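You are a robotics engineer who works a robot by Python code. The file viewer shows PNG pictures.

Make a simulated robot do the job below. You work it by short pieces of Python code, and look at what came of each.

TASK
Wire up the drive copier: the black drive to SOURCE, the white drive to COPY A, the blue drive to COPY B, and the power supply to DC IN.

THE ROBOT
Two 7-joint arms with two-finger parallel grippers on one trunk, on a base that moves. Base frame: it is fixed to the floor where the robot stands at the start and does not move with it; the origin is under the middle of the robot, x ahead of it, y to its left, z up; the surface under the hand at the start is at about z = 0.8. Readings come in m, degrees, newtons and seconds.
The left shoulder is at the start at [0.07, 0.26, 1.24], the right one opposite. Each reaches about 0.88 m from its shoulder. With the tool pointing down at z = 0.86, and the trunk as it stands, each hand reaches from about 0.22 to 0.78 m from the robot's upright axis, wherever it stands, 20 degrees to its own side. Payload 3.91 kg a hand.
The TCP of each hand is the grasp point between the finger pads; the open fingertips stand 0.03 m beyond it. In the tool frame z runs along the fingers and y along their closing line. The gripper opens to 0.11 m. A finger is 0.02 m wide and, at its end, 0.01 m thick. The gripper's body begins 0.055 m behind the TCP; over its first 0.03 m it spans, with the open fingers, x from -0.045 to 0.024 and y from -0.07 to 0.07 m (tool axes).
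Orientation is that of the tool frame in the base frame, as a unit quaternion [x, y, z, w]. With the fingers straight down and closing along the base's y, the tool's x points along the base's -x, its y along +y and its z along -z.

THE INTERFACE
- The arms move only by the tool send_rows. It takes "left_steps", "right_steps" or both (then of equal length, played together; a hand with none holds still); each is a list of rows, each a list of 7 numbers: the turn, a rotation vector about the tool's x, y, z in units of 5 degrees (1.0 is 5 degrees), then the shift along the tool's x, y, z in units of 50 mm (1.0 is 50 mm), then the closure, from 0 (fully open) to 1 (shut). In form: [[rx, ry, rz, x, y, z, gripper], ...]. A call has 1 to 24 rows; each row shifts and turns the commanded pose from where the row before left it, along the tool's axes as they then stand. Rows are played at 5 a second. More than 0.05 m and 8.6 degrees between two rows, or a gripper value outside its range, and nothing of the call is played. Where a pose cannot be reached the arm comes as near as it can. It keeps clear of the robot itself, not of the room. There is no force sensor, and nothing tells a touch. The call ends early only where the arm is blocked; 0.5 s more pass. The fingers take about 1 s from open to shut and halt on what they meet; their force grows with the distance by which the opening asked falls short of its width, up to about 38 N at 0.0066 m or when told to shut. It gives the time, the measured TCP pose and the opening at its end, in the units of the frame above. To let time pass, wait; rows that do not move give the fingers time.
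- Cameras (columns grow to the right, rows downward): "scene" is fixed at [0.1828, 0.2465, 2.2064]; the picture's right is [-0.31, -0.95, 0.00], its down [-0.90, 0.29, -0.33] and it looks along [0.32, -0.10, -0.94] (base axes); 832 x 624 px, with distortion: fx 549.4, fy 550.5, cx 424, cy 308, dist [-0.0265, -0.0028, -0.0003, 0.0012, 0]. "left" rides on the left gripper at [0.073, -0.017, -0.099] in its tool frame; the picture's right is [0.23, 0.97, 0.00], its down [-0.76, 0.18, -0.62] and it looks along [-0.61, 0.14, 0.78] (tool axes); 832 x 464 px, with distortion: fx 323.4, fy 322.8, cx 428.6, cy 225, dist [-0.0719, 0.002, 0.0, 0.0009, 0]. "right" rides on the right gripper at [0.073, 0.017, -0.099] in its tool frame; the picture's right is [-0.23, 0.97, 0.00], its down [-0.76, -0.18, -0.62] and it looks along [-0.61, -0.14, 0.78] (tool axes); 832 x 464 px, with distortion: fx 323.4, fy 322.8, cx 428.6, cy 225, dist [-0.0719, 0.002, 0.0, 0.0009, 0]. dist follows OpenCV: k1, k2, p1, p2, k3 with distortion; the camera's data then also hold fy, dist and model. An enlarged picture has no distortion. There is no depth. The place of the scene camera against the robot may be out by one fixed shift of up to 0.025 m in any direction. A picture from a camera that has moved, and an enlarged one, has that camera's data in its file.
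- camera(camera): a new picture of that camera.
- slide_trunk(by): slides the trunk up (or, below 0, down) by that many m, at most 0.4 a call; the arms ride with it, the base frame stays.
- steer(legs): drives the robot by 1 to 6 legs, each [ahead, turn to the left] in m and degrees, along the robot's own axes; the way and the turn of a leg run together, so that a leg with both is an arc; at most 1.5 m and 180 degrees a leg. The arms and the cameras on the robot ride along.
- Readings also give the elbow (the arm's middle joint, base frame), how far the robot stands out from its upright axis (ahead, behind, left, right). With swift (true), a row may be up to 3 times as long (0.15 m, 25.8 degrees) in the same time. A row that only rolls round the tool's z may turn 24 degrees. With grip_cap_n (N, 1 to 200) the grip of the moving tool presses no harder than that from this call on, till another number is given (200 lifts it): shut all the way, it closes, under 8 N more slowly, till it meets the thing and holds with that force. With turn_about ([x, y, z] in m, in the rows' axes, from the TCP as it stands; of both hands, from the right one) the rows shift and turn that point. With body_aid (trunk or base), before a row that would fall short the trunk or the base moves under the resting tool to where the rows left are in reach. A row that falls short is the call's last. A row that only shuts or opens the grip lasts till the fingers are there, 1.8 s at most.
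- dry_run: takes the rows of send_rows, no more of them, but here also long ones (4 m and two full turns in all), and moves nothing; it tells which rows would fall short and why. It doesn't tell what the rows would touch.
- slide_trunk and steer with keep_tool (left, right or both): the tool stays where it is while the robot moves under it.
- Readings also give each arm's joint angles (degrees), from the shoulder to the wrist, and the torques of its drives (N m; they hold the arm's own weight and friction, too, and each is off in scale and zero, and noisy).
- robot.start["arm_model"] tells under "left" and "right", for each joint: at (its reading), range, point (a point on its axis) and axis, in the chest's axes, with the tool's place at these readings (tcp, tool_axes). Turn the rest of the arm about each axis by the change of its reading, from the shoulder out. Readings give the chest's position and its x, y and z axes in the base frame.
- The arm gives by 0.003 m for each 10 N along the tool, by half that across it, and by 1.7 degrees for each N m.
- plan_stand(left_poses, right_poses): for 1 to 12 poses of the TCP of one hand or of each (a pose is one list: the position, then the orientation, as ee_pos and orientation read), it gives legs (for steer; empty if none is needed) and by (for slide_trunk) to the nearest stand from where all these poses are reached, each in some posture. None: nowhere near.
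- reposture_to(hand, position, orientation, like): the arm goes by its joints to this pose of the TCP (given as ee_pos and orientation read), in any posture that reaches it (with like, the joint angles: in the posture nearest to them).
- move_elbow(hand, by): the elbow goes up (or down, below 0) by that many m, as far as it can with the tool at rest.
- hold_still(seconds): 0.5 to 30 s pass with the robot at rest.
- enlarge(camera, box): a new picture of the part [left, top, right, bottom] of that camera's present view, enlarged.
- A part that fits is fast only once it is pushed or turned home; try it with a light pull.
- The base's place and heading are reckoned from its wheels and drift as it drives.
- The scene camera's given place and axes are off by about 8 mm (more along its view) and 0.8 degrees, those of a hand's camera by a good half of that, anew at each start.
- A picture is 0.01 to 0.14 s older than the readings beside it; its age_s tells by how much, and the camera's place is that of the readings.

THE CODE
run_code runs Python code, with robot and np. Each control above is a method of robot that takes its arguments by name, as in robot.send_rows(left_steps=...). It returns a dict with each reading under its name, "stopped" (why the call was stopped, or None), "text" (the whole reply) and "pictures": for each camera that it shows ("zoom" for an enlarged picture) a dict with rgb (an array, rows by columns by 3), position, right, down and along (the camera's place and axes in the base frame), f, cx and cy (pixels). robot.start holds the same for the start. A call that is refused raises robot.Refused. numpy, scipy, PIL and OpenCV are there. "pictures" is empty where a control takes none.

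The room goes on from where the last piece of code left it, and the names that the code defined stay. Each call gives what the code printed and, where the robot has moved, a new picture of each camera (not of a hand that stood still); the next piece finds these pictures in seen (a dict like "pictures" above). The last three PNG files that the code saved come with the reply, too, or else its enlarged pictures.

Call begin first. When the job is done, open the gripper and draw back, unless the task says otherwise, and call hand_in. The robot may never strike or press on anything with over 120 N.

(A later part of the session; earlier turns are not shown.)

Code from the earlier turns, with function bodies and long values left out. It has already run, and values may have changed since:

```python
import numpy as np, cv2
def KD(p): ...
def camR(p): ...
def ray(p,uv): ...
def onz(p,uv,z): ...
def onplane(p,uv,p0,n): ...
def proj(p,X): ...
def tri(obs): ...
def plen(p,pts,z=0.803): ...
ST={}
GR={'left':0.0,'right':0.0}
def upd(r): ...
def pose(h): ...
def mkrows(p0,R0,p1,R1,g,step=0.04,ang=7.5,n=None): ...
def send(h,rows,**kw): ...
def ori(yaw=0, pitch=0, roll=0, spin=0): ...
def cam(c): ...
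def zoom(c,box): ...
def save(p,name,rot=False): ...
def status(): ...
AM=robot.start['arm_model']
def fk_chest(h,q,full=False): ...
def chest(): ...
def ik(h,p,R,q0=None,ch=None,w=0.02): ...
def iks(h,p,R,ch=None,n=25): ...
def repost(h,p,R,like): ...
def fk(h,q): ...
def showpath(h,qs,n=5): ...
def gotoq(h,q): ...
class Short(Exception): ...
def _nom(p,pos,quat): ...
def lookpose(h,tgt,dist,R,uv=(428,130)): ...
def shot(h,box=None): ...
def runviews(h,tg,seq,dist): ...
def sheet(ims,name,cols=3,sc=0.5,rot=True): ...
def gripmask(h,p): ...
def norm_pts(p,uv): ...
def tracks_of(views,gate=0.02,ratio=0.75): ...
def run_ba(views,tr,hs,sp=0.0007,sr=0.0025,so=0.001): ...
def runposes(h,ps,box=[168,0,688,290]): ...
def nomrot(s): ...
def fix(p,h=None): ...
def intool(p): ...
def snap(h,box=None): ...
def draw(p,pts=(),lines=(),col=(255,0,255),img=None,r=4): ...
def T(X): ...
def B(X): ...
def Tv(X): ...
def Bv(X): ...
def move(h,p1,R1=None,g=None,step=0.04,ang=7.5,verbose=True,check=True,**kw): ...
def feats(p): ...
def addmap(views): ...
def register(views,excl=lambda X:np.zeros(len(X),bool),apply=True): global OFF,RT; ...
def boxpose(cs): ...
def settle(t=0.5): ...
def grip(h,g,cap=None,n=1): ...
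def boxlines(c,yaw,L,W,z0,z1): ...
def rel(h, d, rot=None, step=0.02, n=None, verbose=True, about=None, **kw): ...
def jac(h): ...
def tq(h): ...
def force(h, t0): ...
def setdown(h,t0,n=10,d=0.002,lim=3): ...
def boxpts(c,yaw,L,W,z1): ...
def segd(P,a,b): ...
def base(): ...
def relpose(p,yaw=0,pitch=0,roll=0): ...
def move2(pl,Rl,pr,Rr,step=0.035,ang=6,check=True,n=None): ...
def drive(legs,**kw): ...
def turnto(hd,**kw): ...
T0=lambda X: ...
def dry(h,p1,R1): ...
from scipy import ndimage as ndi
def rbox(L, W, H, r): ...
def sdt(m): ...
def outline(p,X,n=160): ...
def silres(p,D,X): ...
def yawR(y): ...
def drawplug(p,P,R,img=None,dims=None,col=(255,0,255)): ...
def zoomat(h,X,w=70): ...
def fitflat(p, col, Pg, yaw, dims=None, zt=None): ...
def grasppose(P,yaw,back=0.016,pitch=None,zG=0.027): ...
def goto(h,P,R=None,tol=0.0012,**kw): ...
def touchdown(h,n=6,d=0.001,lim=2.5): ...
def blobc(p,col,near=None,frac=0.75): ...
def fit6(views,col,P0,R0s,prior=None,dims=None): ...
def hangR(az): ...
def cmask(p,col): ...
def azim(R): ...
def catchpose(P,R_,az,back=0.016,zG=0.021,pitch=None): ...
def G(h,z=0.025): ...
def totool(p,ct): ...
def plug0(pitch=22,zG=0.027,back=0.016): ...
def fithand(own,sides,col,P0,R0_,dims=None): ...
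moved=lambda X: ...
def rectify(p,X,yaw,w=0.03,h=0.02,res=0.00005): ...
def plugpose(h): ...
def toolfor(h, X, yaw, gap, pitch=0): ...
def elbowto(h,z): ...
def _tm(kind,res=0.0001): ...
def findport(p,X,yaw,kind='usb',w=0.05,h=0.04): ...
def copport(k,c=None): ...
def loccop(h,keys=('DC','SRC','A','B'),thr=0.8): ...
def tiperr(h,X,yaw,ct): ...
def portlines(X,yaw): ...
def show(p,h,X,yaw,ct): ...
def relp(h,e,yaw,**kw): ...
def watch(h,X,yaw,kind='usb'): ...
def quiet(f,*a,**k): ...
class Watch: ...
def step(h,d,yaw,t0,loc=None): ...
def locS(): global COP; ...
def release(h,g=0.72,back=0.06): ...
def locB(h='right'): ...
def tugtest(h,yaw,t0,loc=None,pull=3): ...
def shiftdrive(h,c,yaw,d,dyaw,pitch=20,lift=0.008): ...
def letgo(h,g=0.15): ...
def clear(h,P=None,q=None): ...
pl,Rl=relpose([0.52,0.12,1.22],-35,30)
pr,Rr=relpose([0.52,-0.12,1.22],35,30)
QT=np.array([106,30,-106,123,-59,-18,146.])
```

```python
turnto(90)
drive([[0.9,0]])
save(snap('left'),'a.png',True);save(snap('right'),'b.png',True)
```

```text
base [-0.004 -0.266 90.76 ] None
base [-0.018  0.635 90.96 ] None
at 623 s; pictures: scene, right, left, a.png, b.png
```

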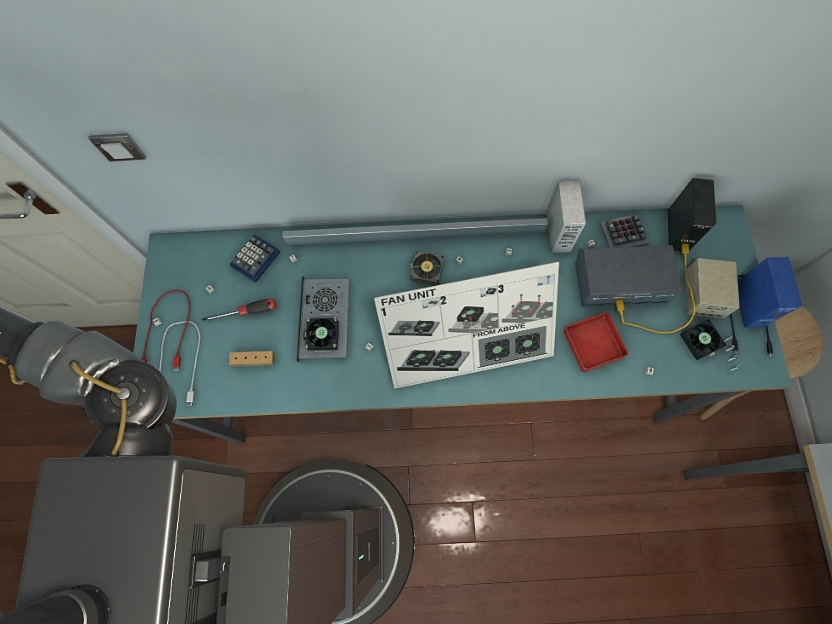

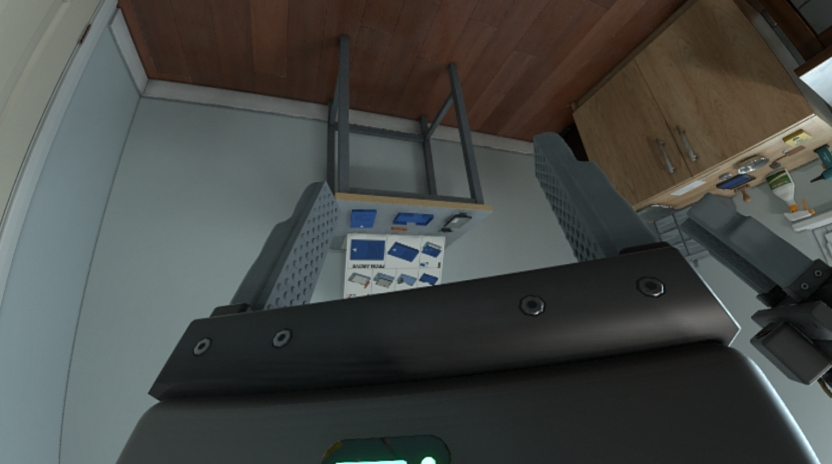

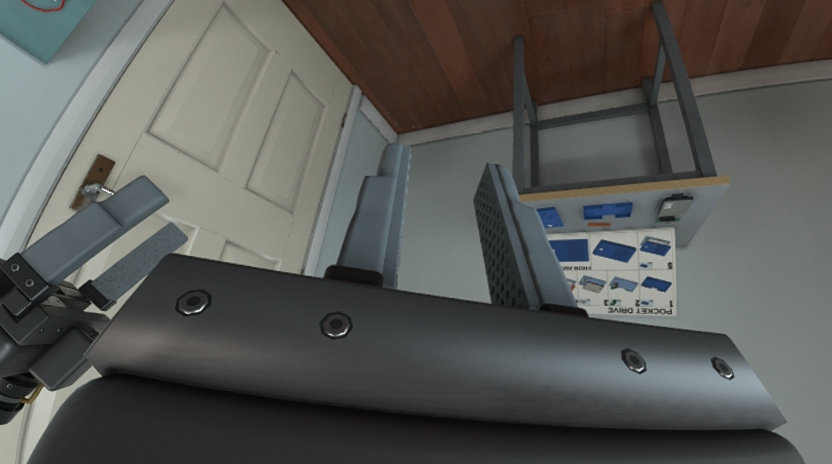

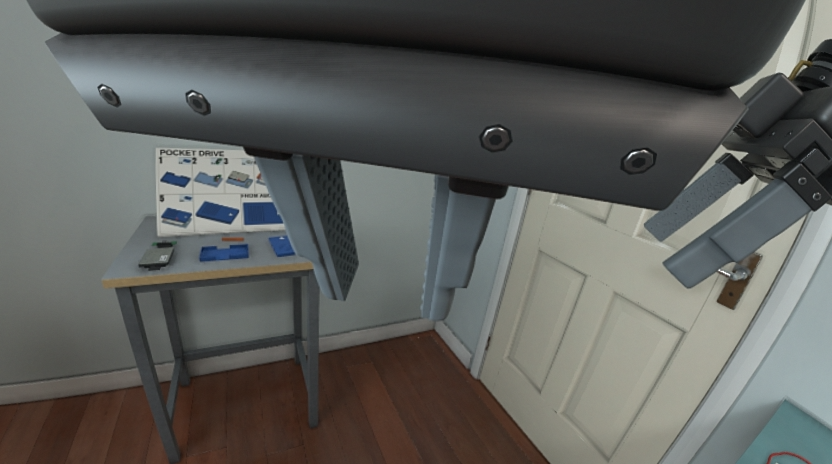

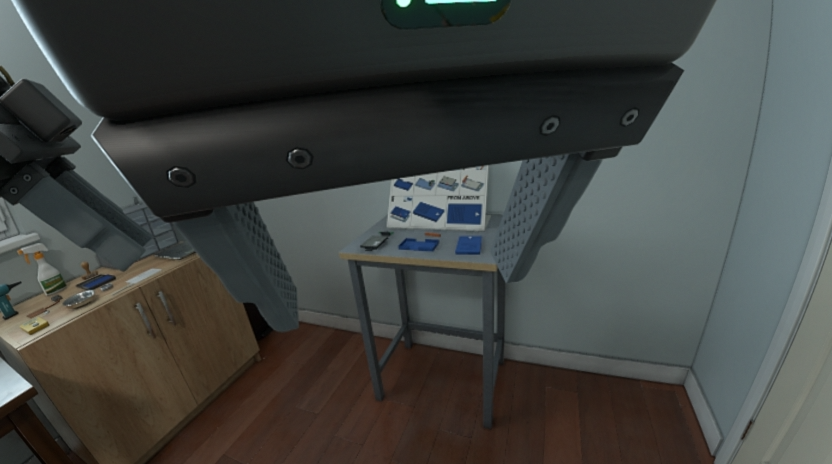

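```python
pL=snap('left');pR=snap('right')
print(T(onz(pL,(518,40),0)),T(onz(pL,(657,2),0)),T(onz(pR,(343,38),0)),T(onz(pR,(452,66),0)))
def chestat(u,v,hd,z):
    return B([u,v,z]),yawR(hd)@yawR(base()[2]).T@chest()[1]
for st in((0.03,1.0,0,1.33),(0.03,1.0,0,1.42),(-0.03,1.0,0,1.38)):
    ch=chestat(*st);print(st)
    for h,P,ys in(('left',[0.445,1.04,0.807],(-60,-100,-140,-180)),('right',[0.445,0.95,0.807],(60,100,140,180))):
        q=QT.copy()
        for y in ys:
            G_,R_=grasppose(np.array(P),y);q,e,m,pts=ik(h,G_,R_,q,ch,w=0.1);print(' ',h,y,q.round().astype(int),round(e,2),round(m),T(pts[3]).round(2))
```

```text
[-0.0429  2.006  -0.    ] [-0.5605  1.9733 -0.    ] [-0.0361  2.0071 -0.    ] [-0.5578  1.9923 -0.    ]
(0.03, 1.0, 0, 1.33)
  left -60 [ 51  25 -91 105 -53 -41  89] 0.0 31 [0.38 1.39 1.11]
  left -100 [ 60  23 -97  94 -53 -16  51] 0.0 31 [0.41 1.38 1.15]
  left -140 [  69   12 -108   78  -58    6   16] 0.0 26 [0.45 1.31 1.19]
  left -180 [  74   -4 -120   62  -65   19  -21] 0.0 19 [0.46 1.21 1.21]
  right 60 [ 51  27 -90 106 -53 -41  88] 0.0 31 [0.37 0.6  1.11]
  right 100 [ 60  25 -97  95 -53 -16  50] 0.0 31 [0.41 0.61 1.15]
  right 140 [  69   13 -108   79  -58    6   15] 0.0 26 [0.45 0.68 1.19]
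  right 180 [  74   -3 -120   64  -65   18  -21] 0.0 19 [0.46 0.78 1.21]
(0.03, 1.0, 0, 1.42)
  left -60 [ 29  22 -71  89 -43 -44  55] 0.0 41 [0.29 1.38 1.11]
  left -100 [ 46  19 -88  76 -51 -18  32] 0.0 33 [0.37 1.36 1.17]
  left -140 [  57    6 -103   56  -58    4   -1] 0.0 26 [0.41 1.27 1.21]
  left -180 [  61  -14 -131   33  -60   28  -33] 0.0 9 [0.41 1.15 1.23]
  right 60 [ 29  24 -70  90 -43 -44  55] 0.0 41 [0.28 0.61 1.11]
  right 100 [ 46  21 -88  77 -51 -17  31] 0.0 33 [0.36 0.63 1.17]
  right 140 [  57    8 -103   58  -58    4   -1] 0.0 26 [0.42 0.72 1.21]
  right 180 [  61  -12 -126   35  -63   24  -35] 0.0 11 [0.41 0.84 1.23]
(-0.03, 1.0, 0, 1.38)
  left -60 [ 44  22 -80  86 -49 -36  68] 0.0 35 [0.29 1.37 1.12]
  left -100 [ 56  17 -93  71 -53  -9  35] 0.0 31 [0.35 1.34 1.17]
  left -140 [  65    1 -110   46  -59   17   -2] 0.0 24 [0.38 1.24 1.21]
  left -180 [  66  -19 -147   24  -55   48  -29] 0.58 0 [0.35 1.12 1.21]
  right 60 [ 44  23 -79  87 -48 -35  67] 0.0 36 [0.29 0.62 1.12]
  right 100 [ 56  19 -92  72 -52  -8  35] 0.0 32 [0.35 0.65 1.17]
  right 140 [  65    3 -109   48  -59   16   -2] 0.0 25 [0.38 0.75 1.21]
  right 180 [  66  -18 -147   25  -55   48  -30] 0.23 0 [0.35 0.87 1.21]
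at 623 s; pictures: none, as the robot has not moved
```

```python
drive([[0.36,0]])
turnto(0)
drive([[0.04,0]])
move2(*relpose([0.50,0.14,1.15],-35,5),*relpose([0.50,-0.14,1.15],35,5))
pL=snap('left');pR=snap('right');save(pL,'a.png',True);save(pR,'b.png',True)
```

```text
base [-0.025  0.992 91.16 ] None
base [-0.027  0.997 -1.54 ] None
base [ 0.022  0.995 -1.84 ] None
left at T [0.524  1.1207 1.1512] err [-2.1  1.4  1.2] w 0.031 q [ 102   21 -110  109  -68    1  141] elb [0.45 1.35 1.49]
right at T [0.5128 0.8402 1.1514] err [-4.2  0.7  1.4] w 0.0938 q [ 102   21 -111  109  -68    1  142] elb [0.43 0.61 1.49]
at 634 s; pictures: scene, right, left, a.png, b.png
```

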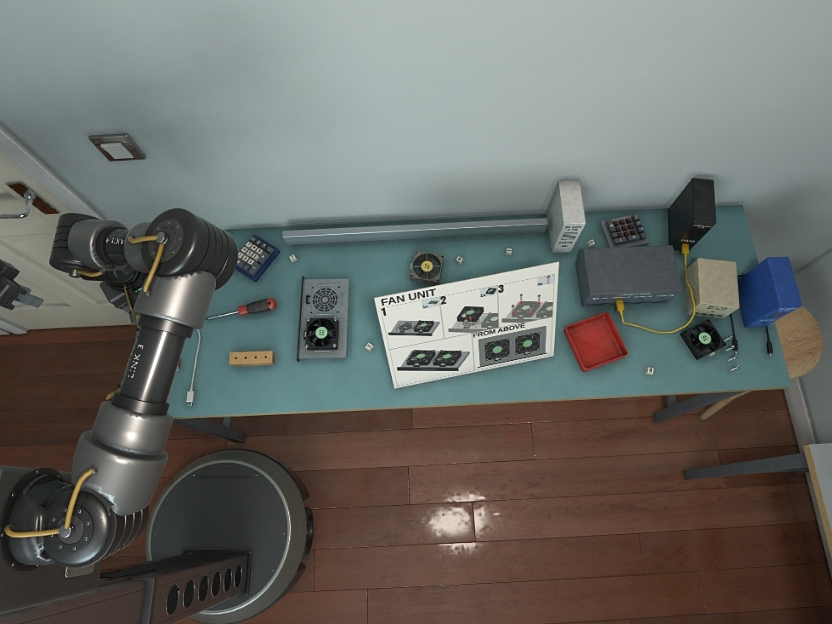

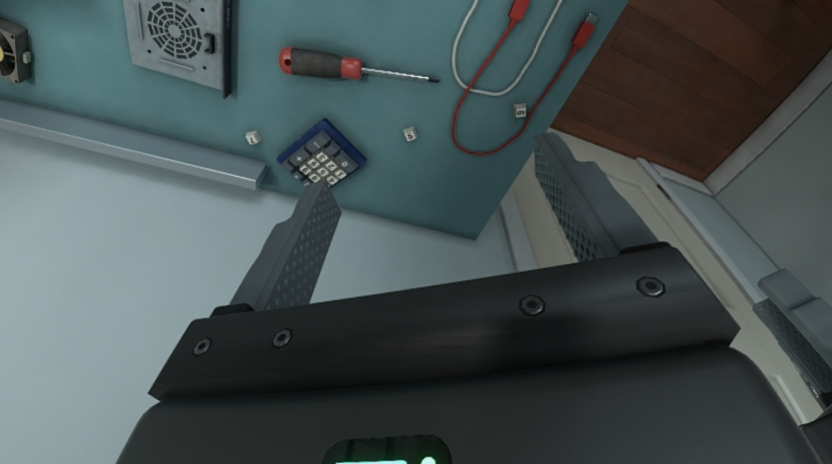

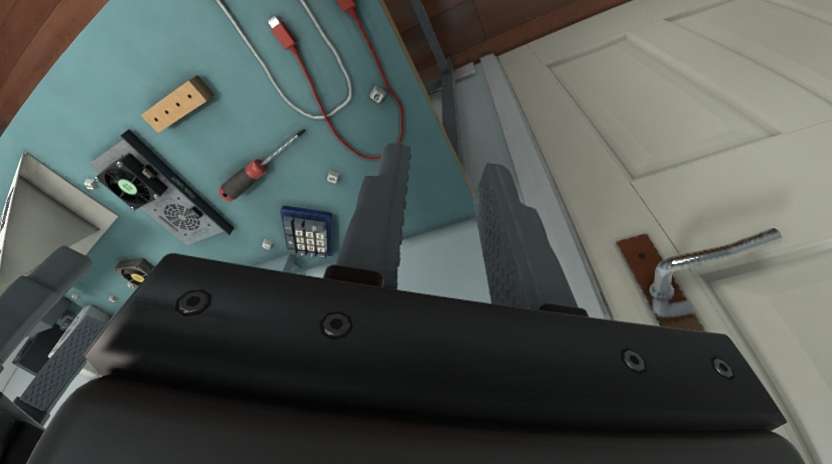

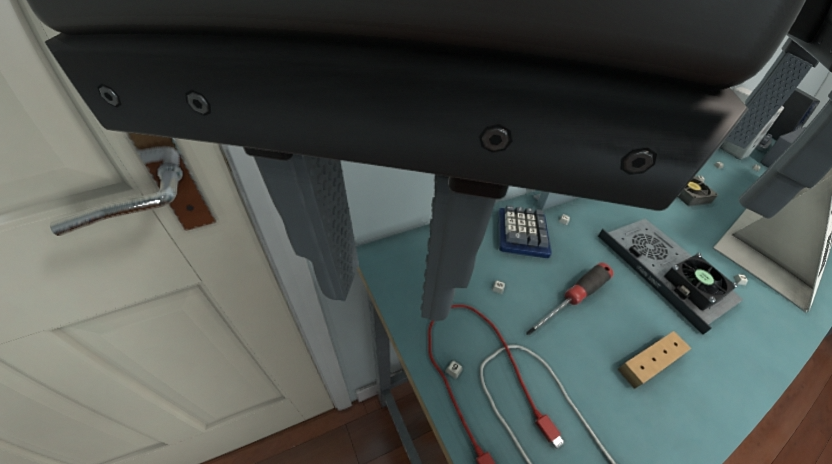

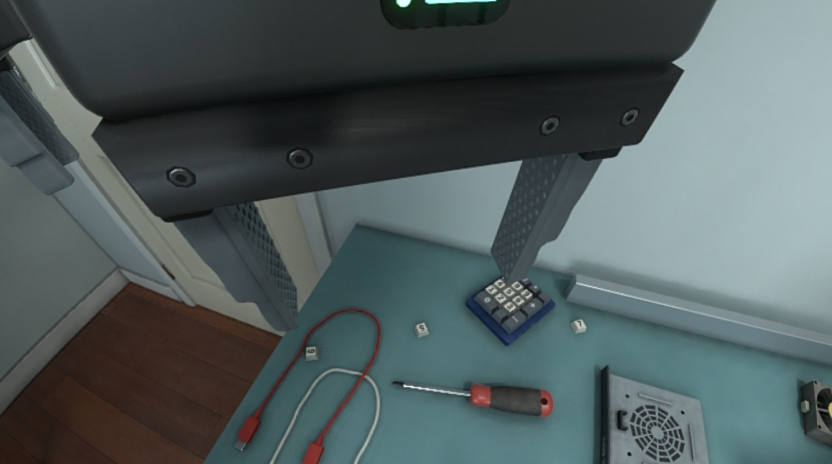

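```python
for n,a,b in(('red R plug',(282,38),(519,10)),('key6',(377,94),(520,109)),('key5',(333,177),(410,133)),('scr tip',(304,131),(438,81))):
    X,e=tri([(pL,a),(pR,b)]);print(n,T(X),np.round(e,4))
print('red L plug',T(onz(pR,(583,35),0.807)),T(onz(pL,(346,3),0.807)))
print('corner',T(onz(pR,(476,240),0.801)),'edge',T(onz(pR,(628,2),0.801)))
for uv in((350,85),(340,60),(320,28),(303,2),(325,117),(290,103),(260,62),(222,5)):print('white',T(onz(pL,uv,0.804)).round(3))
for uv in((358,20),(375,55),(398,100),(402,135),(375,158),(340,138),(320,100),(297,55)):print('red',T(onz(pL,uv,0.804)).round(3))
z=snap('left',[250,0,450,111]);save(z,'a.png',True)
z=snap('left',[280,70,480,181]);save(z,'b.png',True)
```

```text
red R plug [0.4614 0.9384 0.8151] [0.0016 0.0016]
key6 [0.5728 1.0054 0.8048] [0.0003 0.0003]
key5 [0.6617 0.8688 0.8053] [0.0002 0.0002]
scr tip [0.5741 0.8803 0.8091] [0.0004 0.0004]
red L plug [0.4585 1.0296 0.807 ] [0.463  1.0275 0.807 ]
corner [0.8444 1.065  0.801 ] edge [0.4061 1.0619 0.801 ]
white [0.547 0.978 0.804]
white [0.514 0.984 0.804]
white [0.472 0.983 0.804]
white [0.44  0.982 0.804]
white [0.57  0.92  0.804]
white [0.532 0.887 0.804]
white [0.47  0.887 0.804]
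white [0.397 0.891 0.804]
red [0.484 1.03  0.804]
red [0.528 1.028 0.804]
red [0.592 1.027 0.804]
red [0.641 1.008 0.804]
red [0.66  0.951 0.804]
red [0.608 0.92  0.804]
red [0.547 0.928 0.804]
red [0.485 0.937 0.804]
at 634 s; pictures: a.png, b.png
```

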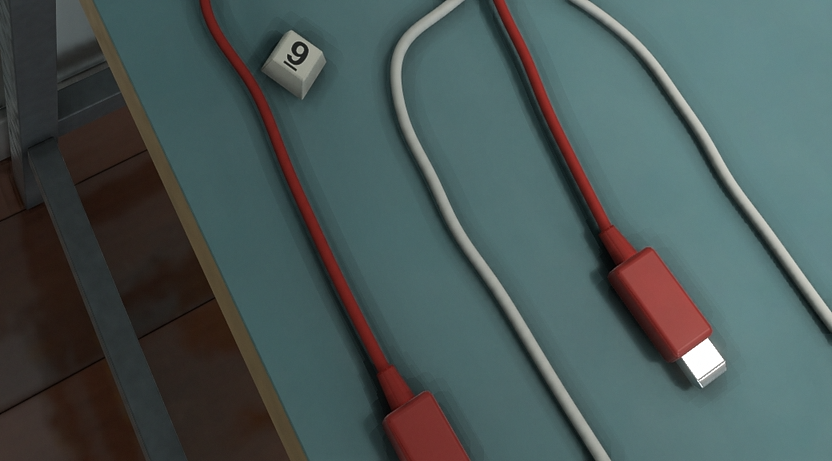

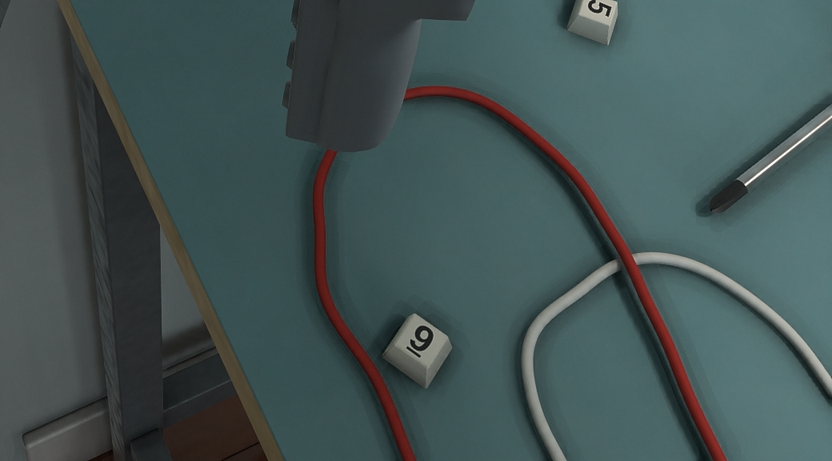

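```python
r=upd(robot.slide_trunk(by=-0.10))
GR['left']=0.70;GR['right']=0.70
move2(B([0.48,1.15,1.02]),ori(-105,20),B([0.48,0.80,1.02]),ori(105,20))
move2(B([0.47,1.06,0.96]),ori(-179,22),B([0.47,0.80,1.0]),ori(179,22))
pL=snap('left');save(pL,'a.png')
```

```text
left at T [0.4783 1.1497 1.018 ] err [-1.7 -0.3 -2. ] w 0.0326 q [  97   36 -115  114  -51    6   63] elb [0.42 1.44 1.36]
right at T [0.4776 0.8008 1.019 ] err [-2.4  0.8 -1. ] w 0.0332 q [  98   36 -117  111  -50   10   58] elb [0.39 0.52 1.36]
left at T [0.4706 1.0603 0.9611] err [0.6 0.3 1.1] w 0.0326 q [  96    4 -128   88  -54   29   -3] elb [0.47 1.24 1.35]
right at T [0.4717 0.7988 1.    ] err [ 1.7 -1.2  0. ] w 0.0332 q [ 101   17 -127   96  -61   28  -15] elb [0.45 0.63 1.38]
at 642 s; pictures: scene, right, left, a.png
```

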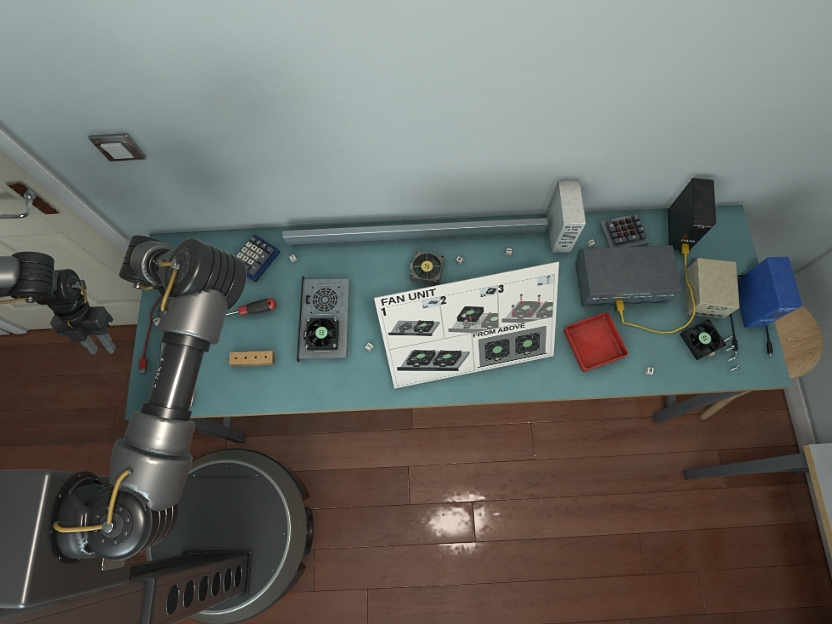

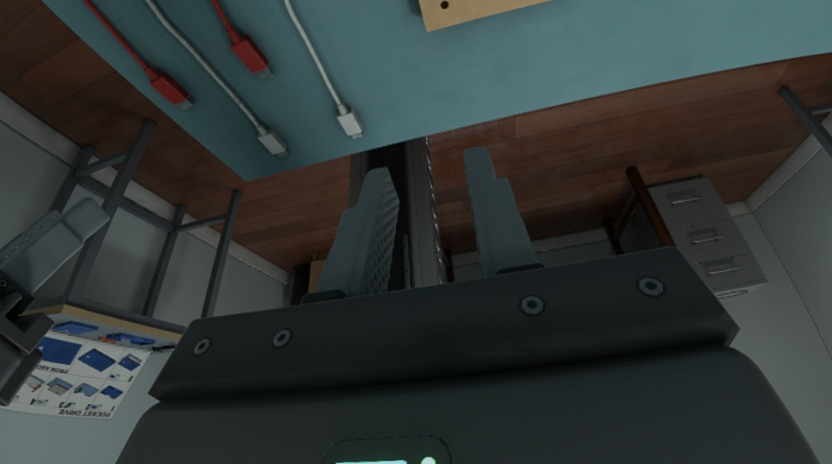

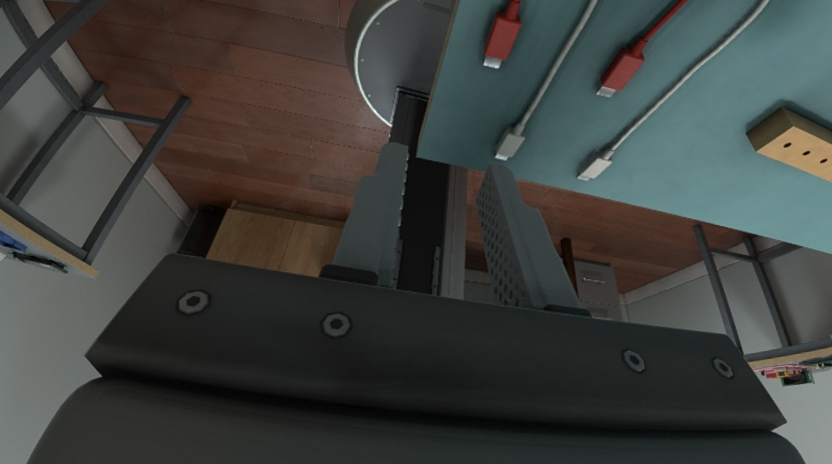

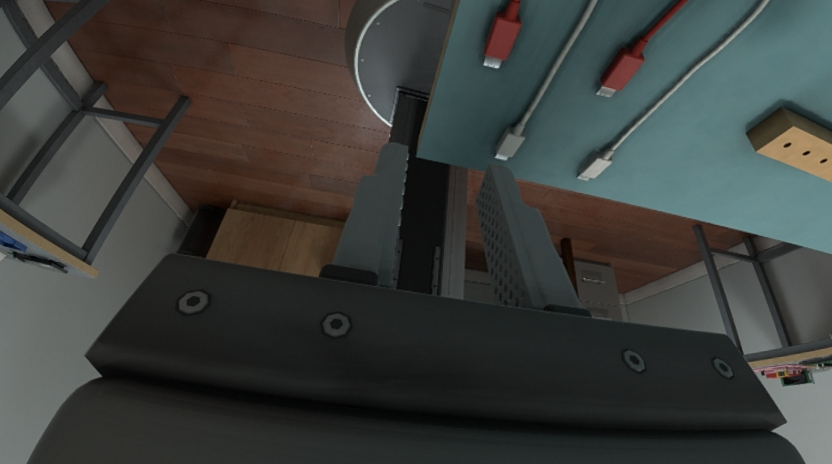

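```python
Pg=np.array([0.447,1.029,0.807]);z=zoomat('left',B(Pg+[0.014,0,0]),70);P,yw=fitflat(z,'red',Pg,-180)
ims=[drawplug(z,B(P),yawR(yw))]
G_,R_=grasppose(P,yw);goto('left',G_-R_[:,2]*0.05,R_)
z=zoomat('left',B(P+[0.014,0,0]),90);P,yw=fitflat(z,'red',P,yw);ims.append(drawplug(z,B(P),yawR(yw)))
save(ims[0],'a.png');save(ims[1],'b.png')
```

```text
plug [0.4418 1.0277 0.8069] yaw -177.4 res 1.19
left at T [0.4871 1.0294 0.8774] err mm [ 0.6 -0.3 -0.8] w 0.0326 q [  84   -4 -130   69  -54   29  -10]
plug [0.4413 1.0274 0.8069] yaw -176.4 res 1.55
at 646 s; pictures: scene, left, a.png, b.png
```

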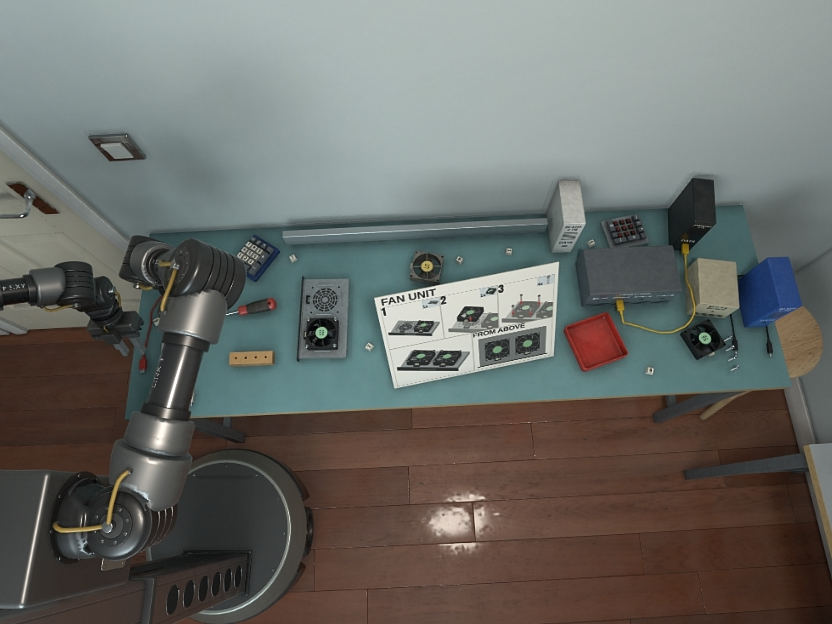

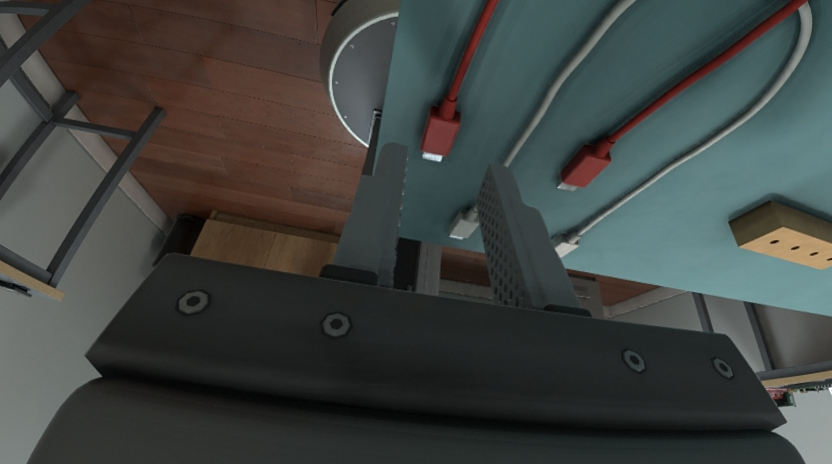

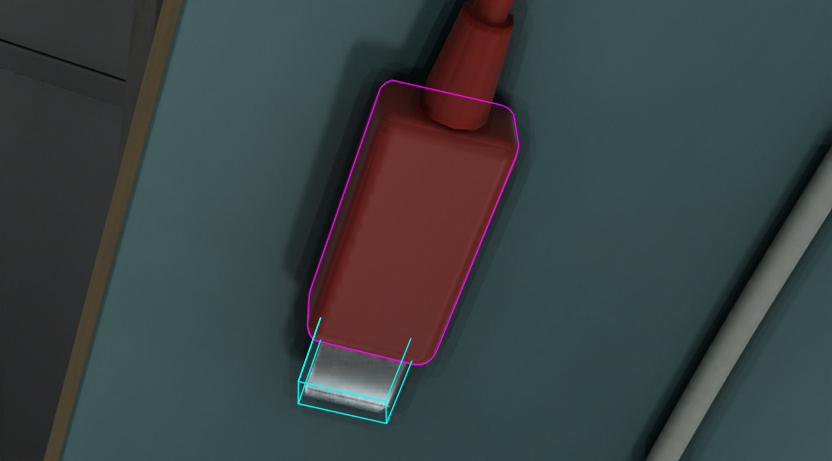

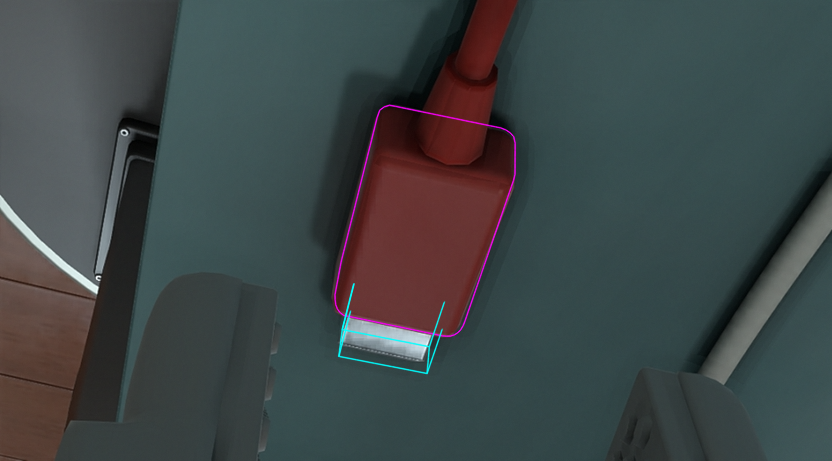

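```python
def cmask(p,col):
    a=cv2.GaussianBlur(p['rgb'].astype(np.float32),(0,0),0.8);R,G_,Bl=a[...,0],a[...,1],a[...,2];s=R+G_+Bl+1e-3
    if col=='yellow': m=((R-Bl)/s>0.16)&((G_-Bl)/s>0.17)
    elif col=='red': m=((R-G_)/s>REDT)&(np.abs(G_-Bl)/s<0.06)
    elif col=='white': m=((G_-R)/s<0.045)&(s>150)
    elif col=='black': m=((G_-R)/s<0.05)&(s<170)
    return ndi.binary_fill_holes(ndi.binary_opening(m,iterations=1))
REDT=0.04
P,yw=fitflat(z,'red',P,yw);save(drawplug(z,B(P),yawR(yw)),'a.png')
G_,R_=grasppose(P,yw);print(T(G_))
goto('left',G_+[0,0,0.004],R_,step=0.015)
touchdown('left',n=7)
```

```text
plug [0.4411 1.0279 0.8069] yaw -177.9 res 0.81
[0.4672 1.0289 0.8319]
left at T [0.4656 1.0287 0.8358] err mm [-1.5 -0.2 -0.1] w 0.0326 q [  79   -3 -128   67  -56   24  -12]
  z 0.8358 [-0.8 -0.4 -0.3]
  z 0.8344 [-0.4  0.4  1.1]
  z 0.833 [-0.2  0.  -0.9]
  z 0.8324 [-1.   1.1  3.1]
  z 0.8317 [-1.3 -0.2 -0.8]
  z 0.8317 [-2.  -0.5 -2.2]
  z 0.8317 [-2.3 -1.1 -5.1]
at 654 s; pictures: scene, left, a.png
```

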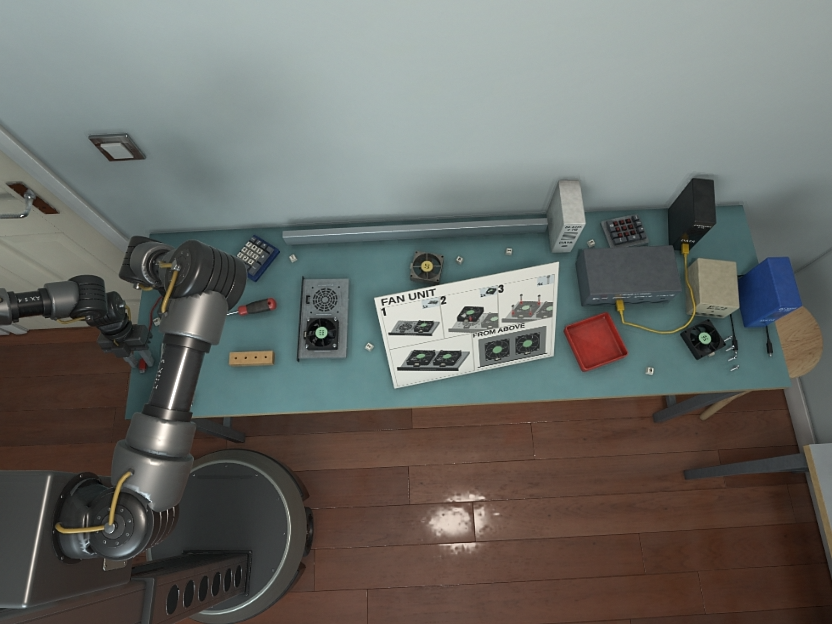

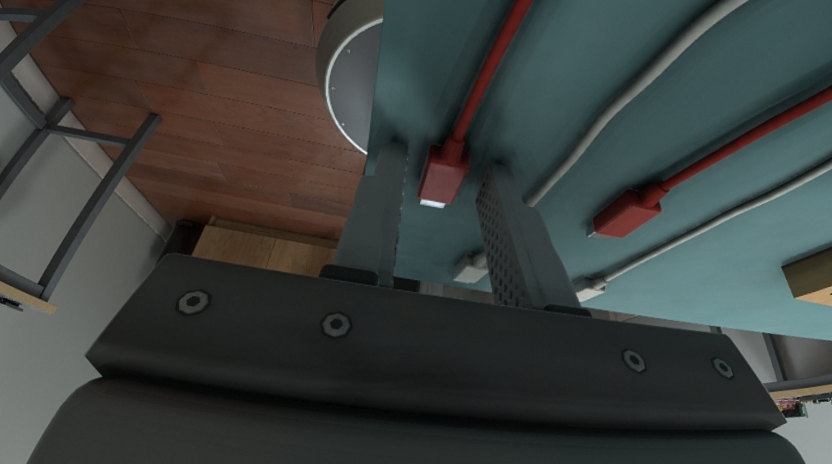

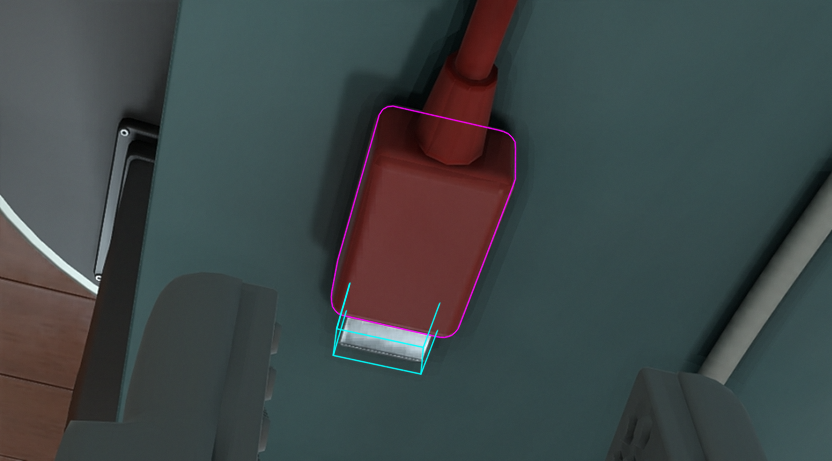

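```python
rel('left',[0,0,0.0025],n=1);rel('left',[0.0015,0,0.0005],n=1);settle();print(T(pose('left')[0]))
grip('left',0.8);grip('left',1.0);settle()
rel('left',[0.0,0.01,0.025],step=0.01)
save(snap('left',[380,140,510,212]),'a.png')
rel('left',[0.03,0.045,0.06],step=0.015)
save(snap('right'),'b.png')
```

```text
left at T [0.4671 1.0288 0.8324] moved mm [0.3 0.3 0.7] w 0.0326
left at T [0.469  1.0285 0.8314] moved mm [ 1.8 -0.3 -1. ] w 0.0326
[0.4688 1.0285 0.8313]
left width 0.0219 None
left width 0.0161 None
left at T [0.4691 1.0374 0.8576] moved mm [ 0.   9.1 26.3] w 0.0161
left at T [0.4994 1.0838 0.9171] moved mm [30.2 46.4 59.5] w 0.0161
at 661 s; pictures: scene, left, a.png, b.png
```

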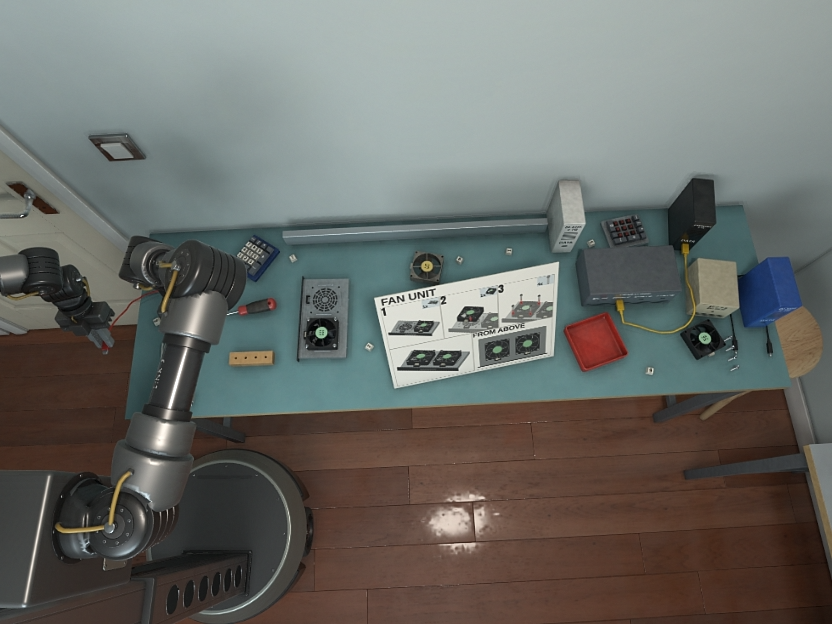

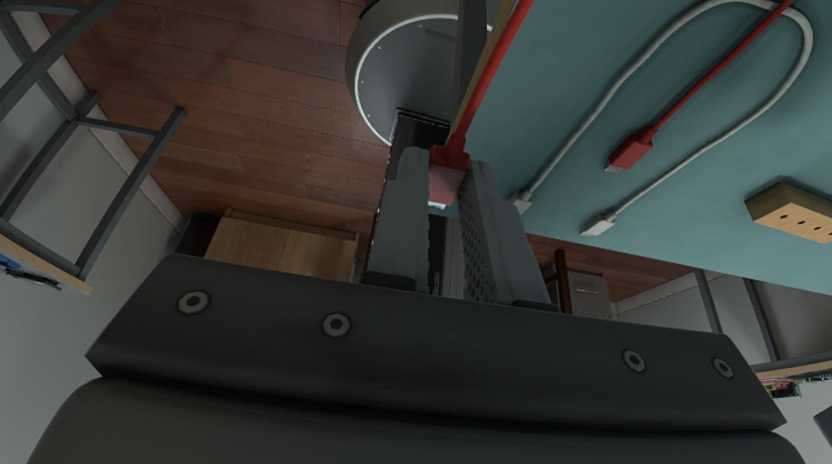

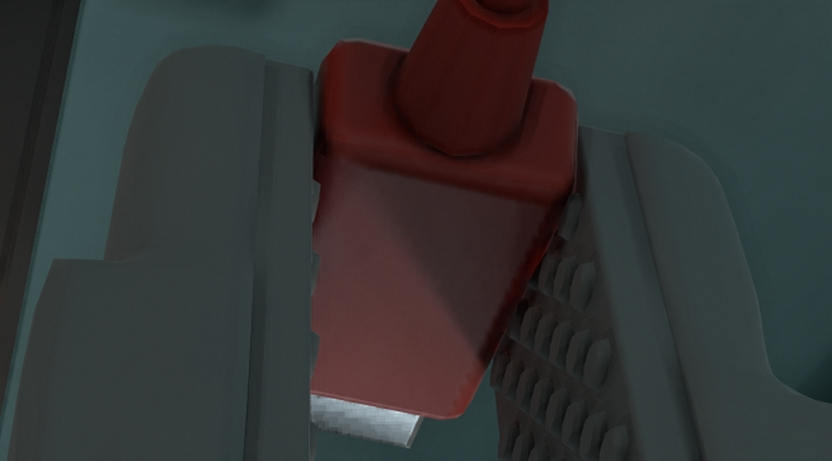

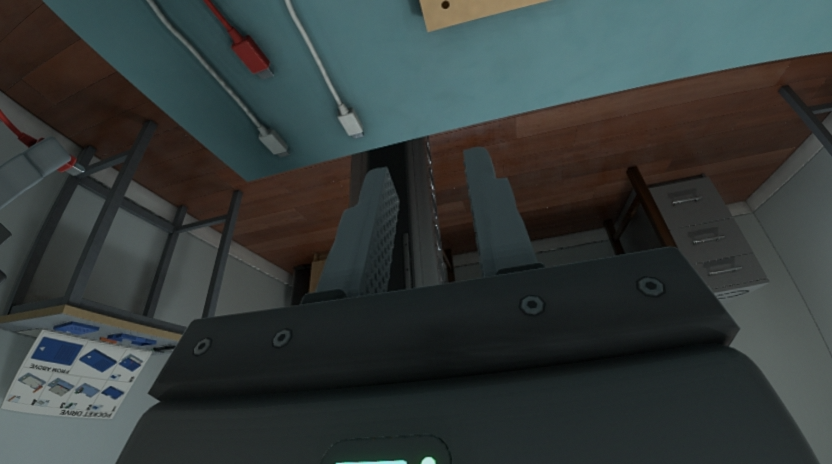

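```python
rel('left',[0.05,0.05,0.02],step=0.015)
Pg=np.array([0.445,0.938,0.807]);z=zoomat('right',B(Pg+[0.014,0,0]),60);P,yw=fitflat(z,'red',Pg,180)
G_,R_=grasppose(P,yw);goto('right',G_-R_[:,2]*0.05,R_)
z=zoomat('right',B(P+[0.014,0,0]),90);P,yw=fitflat(z,'red',P,yw);save(drawplug(z,B(P),yawR(yw)),'a.png');status()
```

```text
left at T [0.5495 1.133  0.9389] moved mm [50.1 49.2 21.8] w 0.0161
plug [0.4447 0.9369 0.8069] yaw 182.4 res 0.74
right at T [0.4904 0.9388 0.8795] err mm [0.9 0.1 1.3] w 0.0332 q [  84   -7 -129   63  -60   31  -21]
plug [0.4469 0.9388 0.8069] yaw 182.5 res 0.53
left [0.5485 1.1339 0.9372] 0.0161 [90.7, 7.4, -127.7, 67.5, -64.3, 34.3, -25.7] elbow [0.4746 1.2631 1.311 ]
right [0.4904 0.9388 0.8795] 0.0332 [83.6, -7.2, -128.8, 63.4, -60.5, 30.9, -20.9] elbow [0.4487 0.7908 1.2619]
[0.2758, 0.9736, -16.4] [0.2713, 0.9729, 1.3246] [-0.834, 0.106] [0.663, 0.284, 0.367, 0.324]
at 666 s; pictures: scene, right, left, a.png
```

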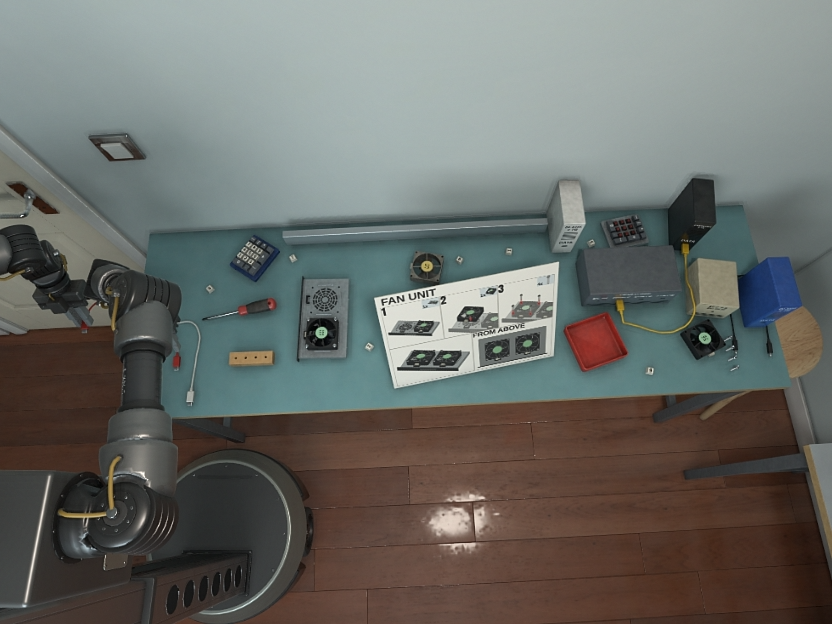

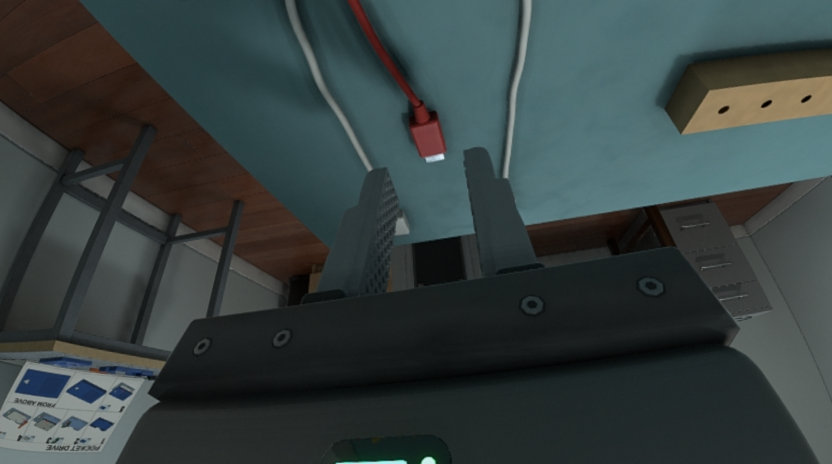

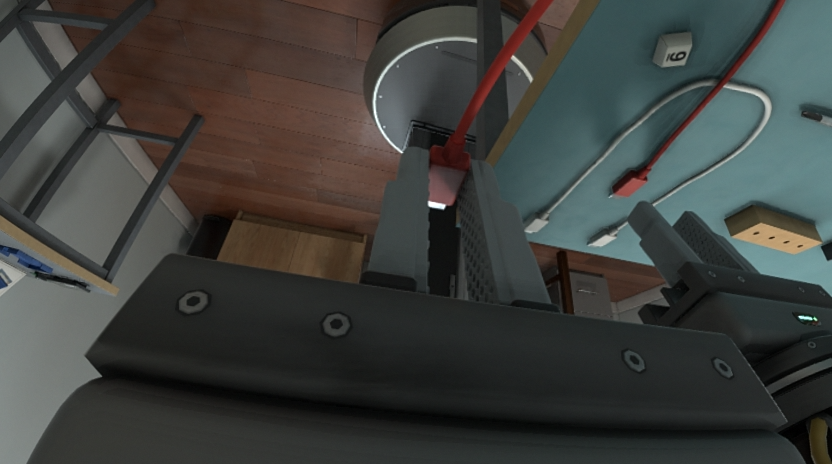

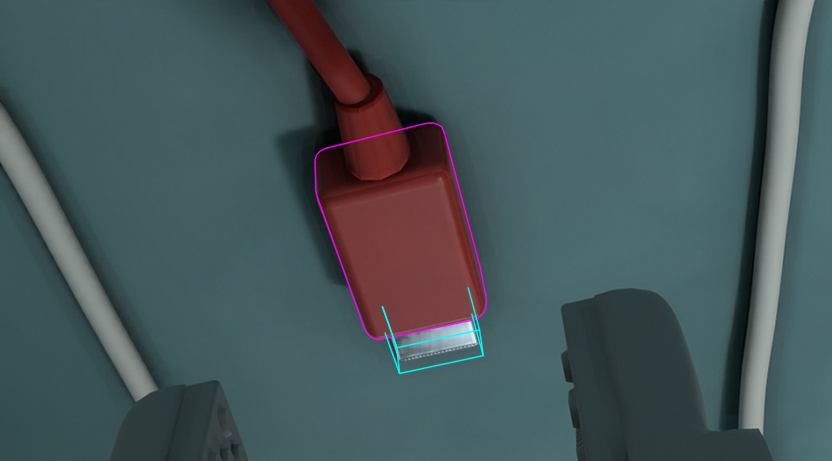

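```python
G_,R_=grasppose(P,yw);print(T(G_))
goto('right',G_+[0,0,0.004],R_,step=0.015)
z=zoomat('right',B(P+[0.014,0,0]),90);P2,yw2=fitflat(z,'red',P,yw);save(drawplug(z,B(P2),yawR(yw2)),'a.png')
touchdown('right',n=7)
```

```text
[0.473  0.9399 0.8319]
right at T [0.4722 0.9394 0.8361] err mm [-0.9 -0.5  0.2] w 0.0332 q [  78   -7 -128   60  -61   26  -22]
plug [0.4451 0.9373 0.8069] yaw 182.4 res 0.82
  z 0.834 [ 0.8 -1.   0.7]
  z 0.8327 [ 0.4 -1.3  1.1]
  z 0.8327 [ 0.3 -0.8  0.6]
  z 0.8326 [ 0.6  0.1 -1.3]
  z 0.8326 [ 0.6 -0.2 -3.2]
at 673 s; pictures: scene, right, a.png
```

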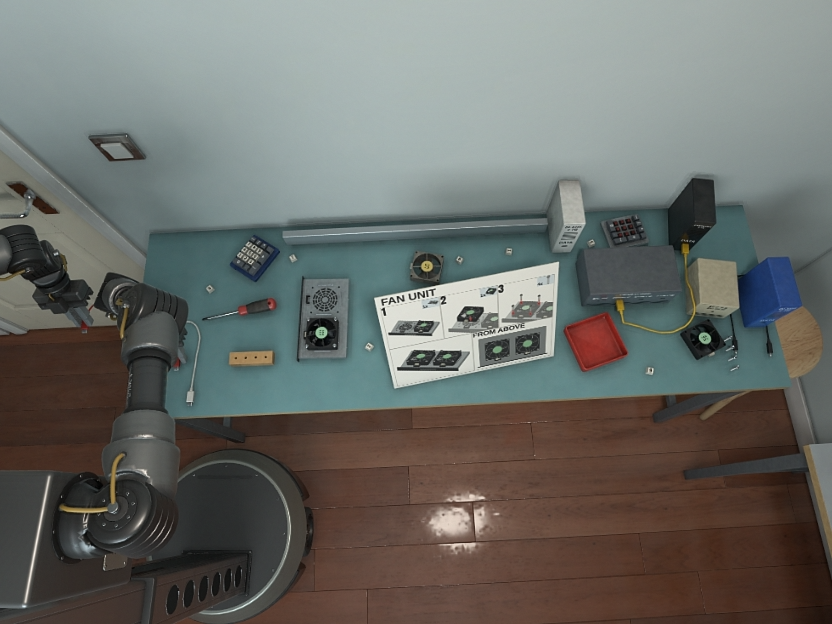

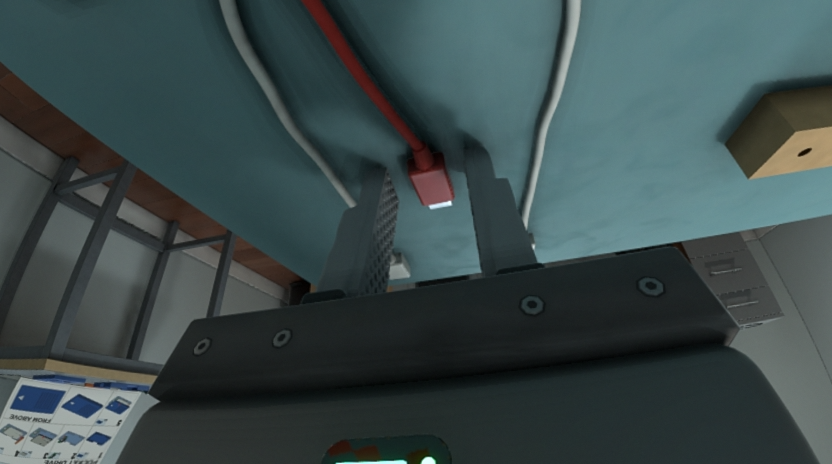

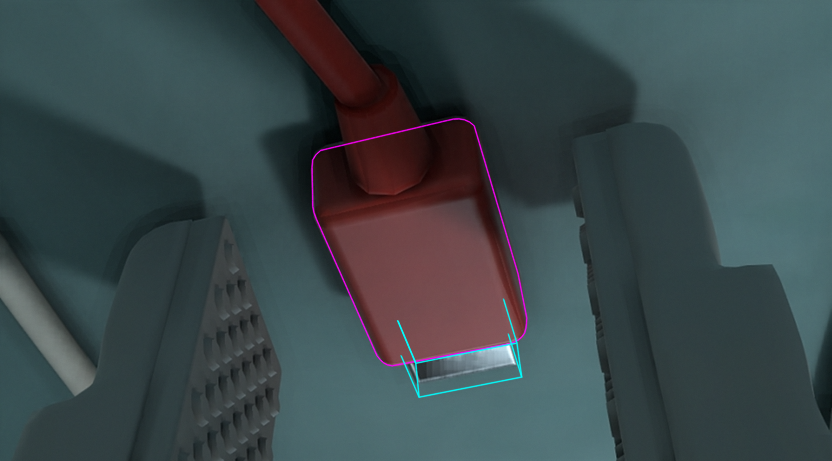

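```python
rel('right',[0,0,0.002],n=1);rel('right',[0,-0.0005,0],n=1);settle();print(T(pose('right')[0]))
grip('right',0.8);grip('right',1.0);settle()
rel('right',[0.003,-0.003,0.025],step=0.01)
save(snap('right',[365,148,495,220]),'a.png')
rel('right',[0.04,-0.02,0.06],step=0.015)
move2(B([0.58,1.13,1.00]),None,B([0.58,0.90,0.99]),None,step=0.015)
```

```text
right at T [0.4725 0.939  0.8318] moved mm [ 0.4 -0.7 -0.8] w 0.0332
right at T [0.4722 0.9389 0.832 ] moved mm [-0.3 -0.1  0.2] w 0.0332
[0.4722 0.9389 0.8319]
right width 0.0221 None
right width 0.0156 None
right at T [0.4739 0.9364 0.8578] moved mm [ 1.7 -3.9 24.8] w 0.0156
right at T [0.516  0.9162 0.9158] moved mm [ 42.1 -20.2  58. ] w 0.0156
left at T [0.582  1.1299 1.    ] err [ 2.  -0.1  0. ] w 0.0161 q [  97    4 -130   61  -69   44  -31] elb [0.47 1.24 1.35]
right at T [0.5794 0.8996 0.9919] err [-0.6 -0.4  1.9] w 0.0156 q [  94  -11 -138   46  -69   53  -38] elb [0.45 0.81 1.33]
at 681 s; pictures: scene, right, left, a.png
```

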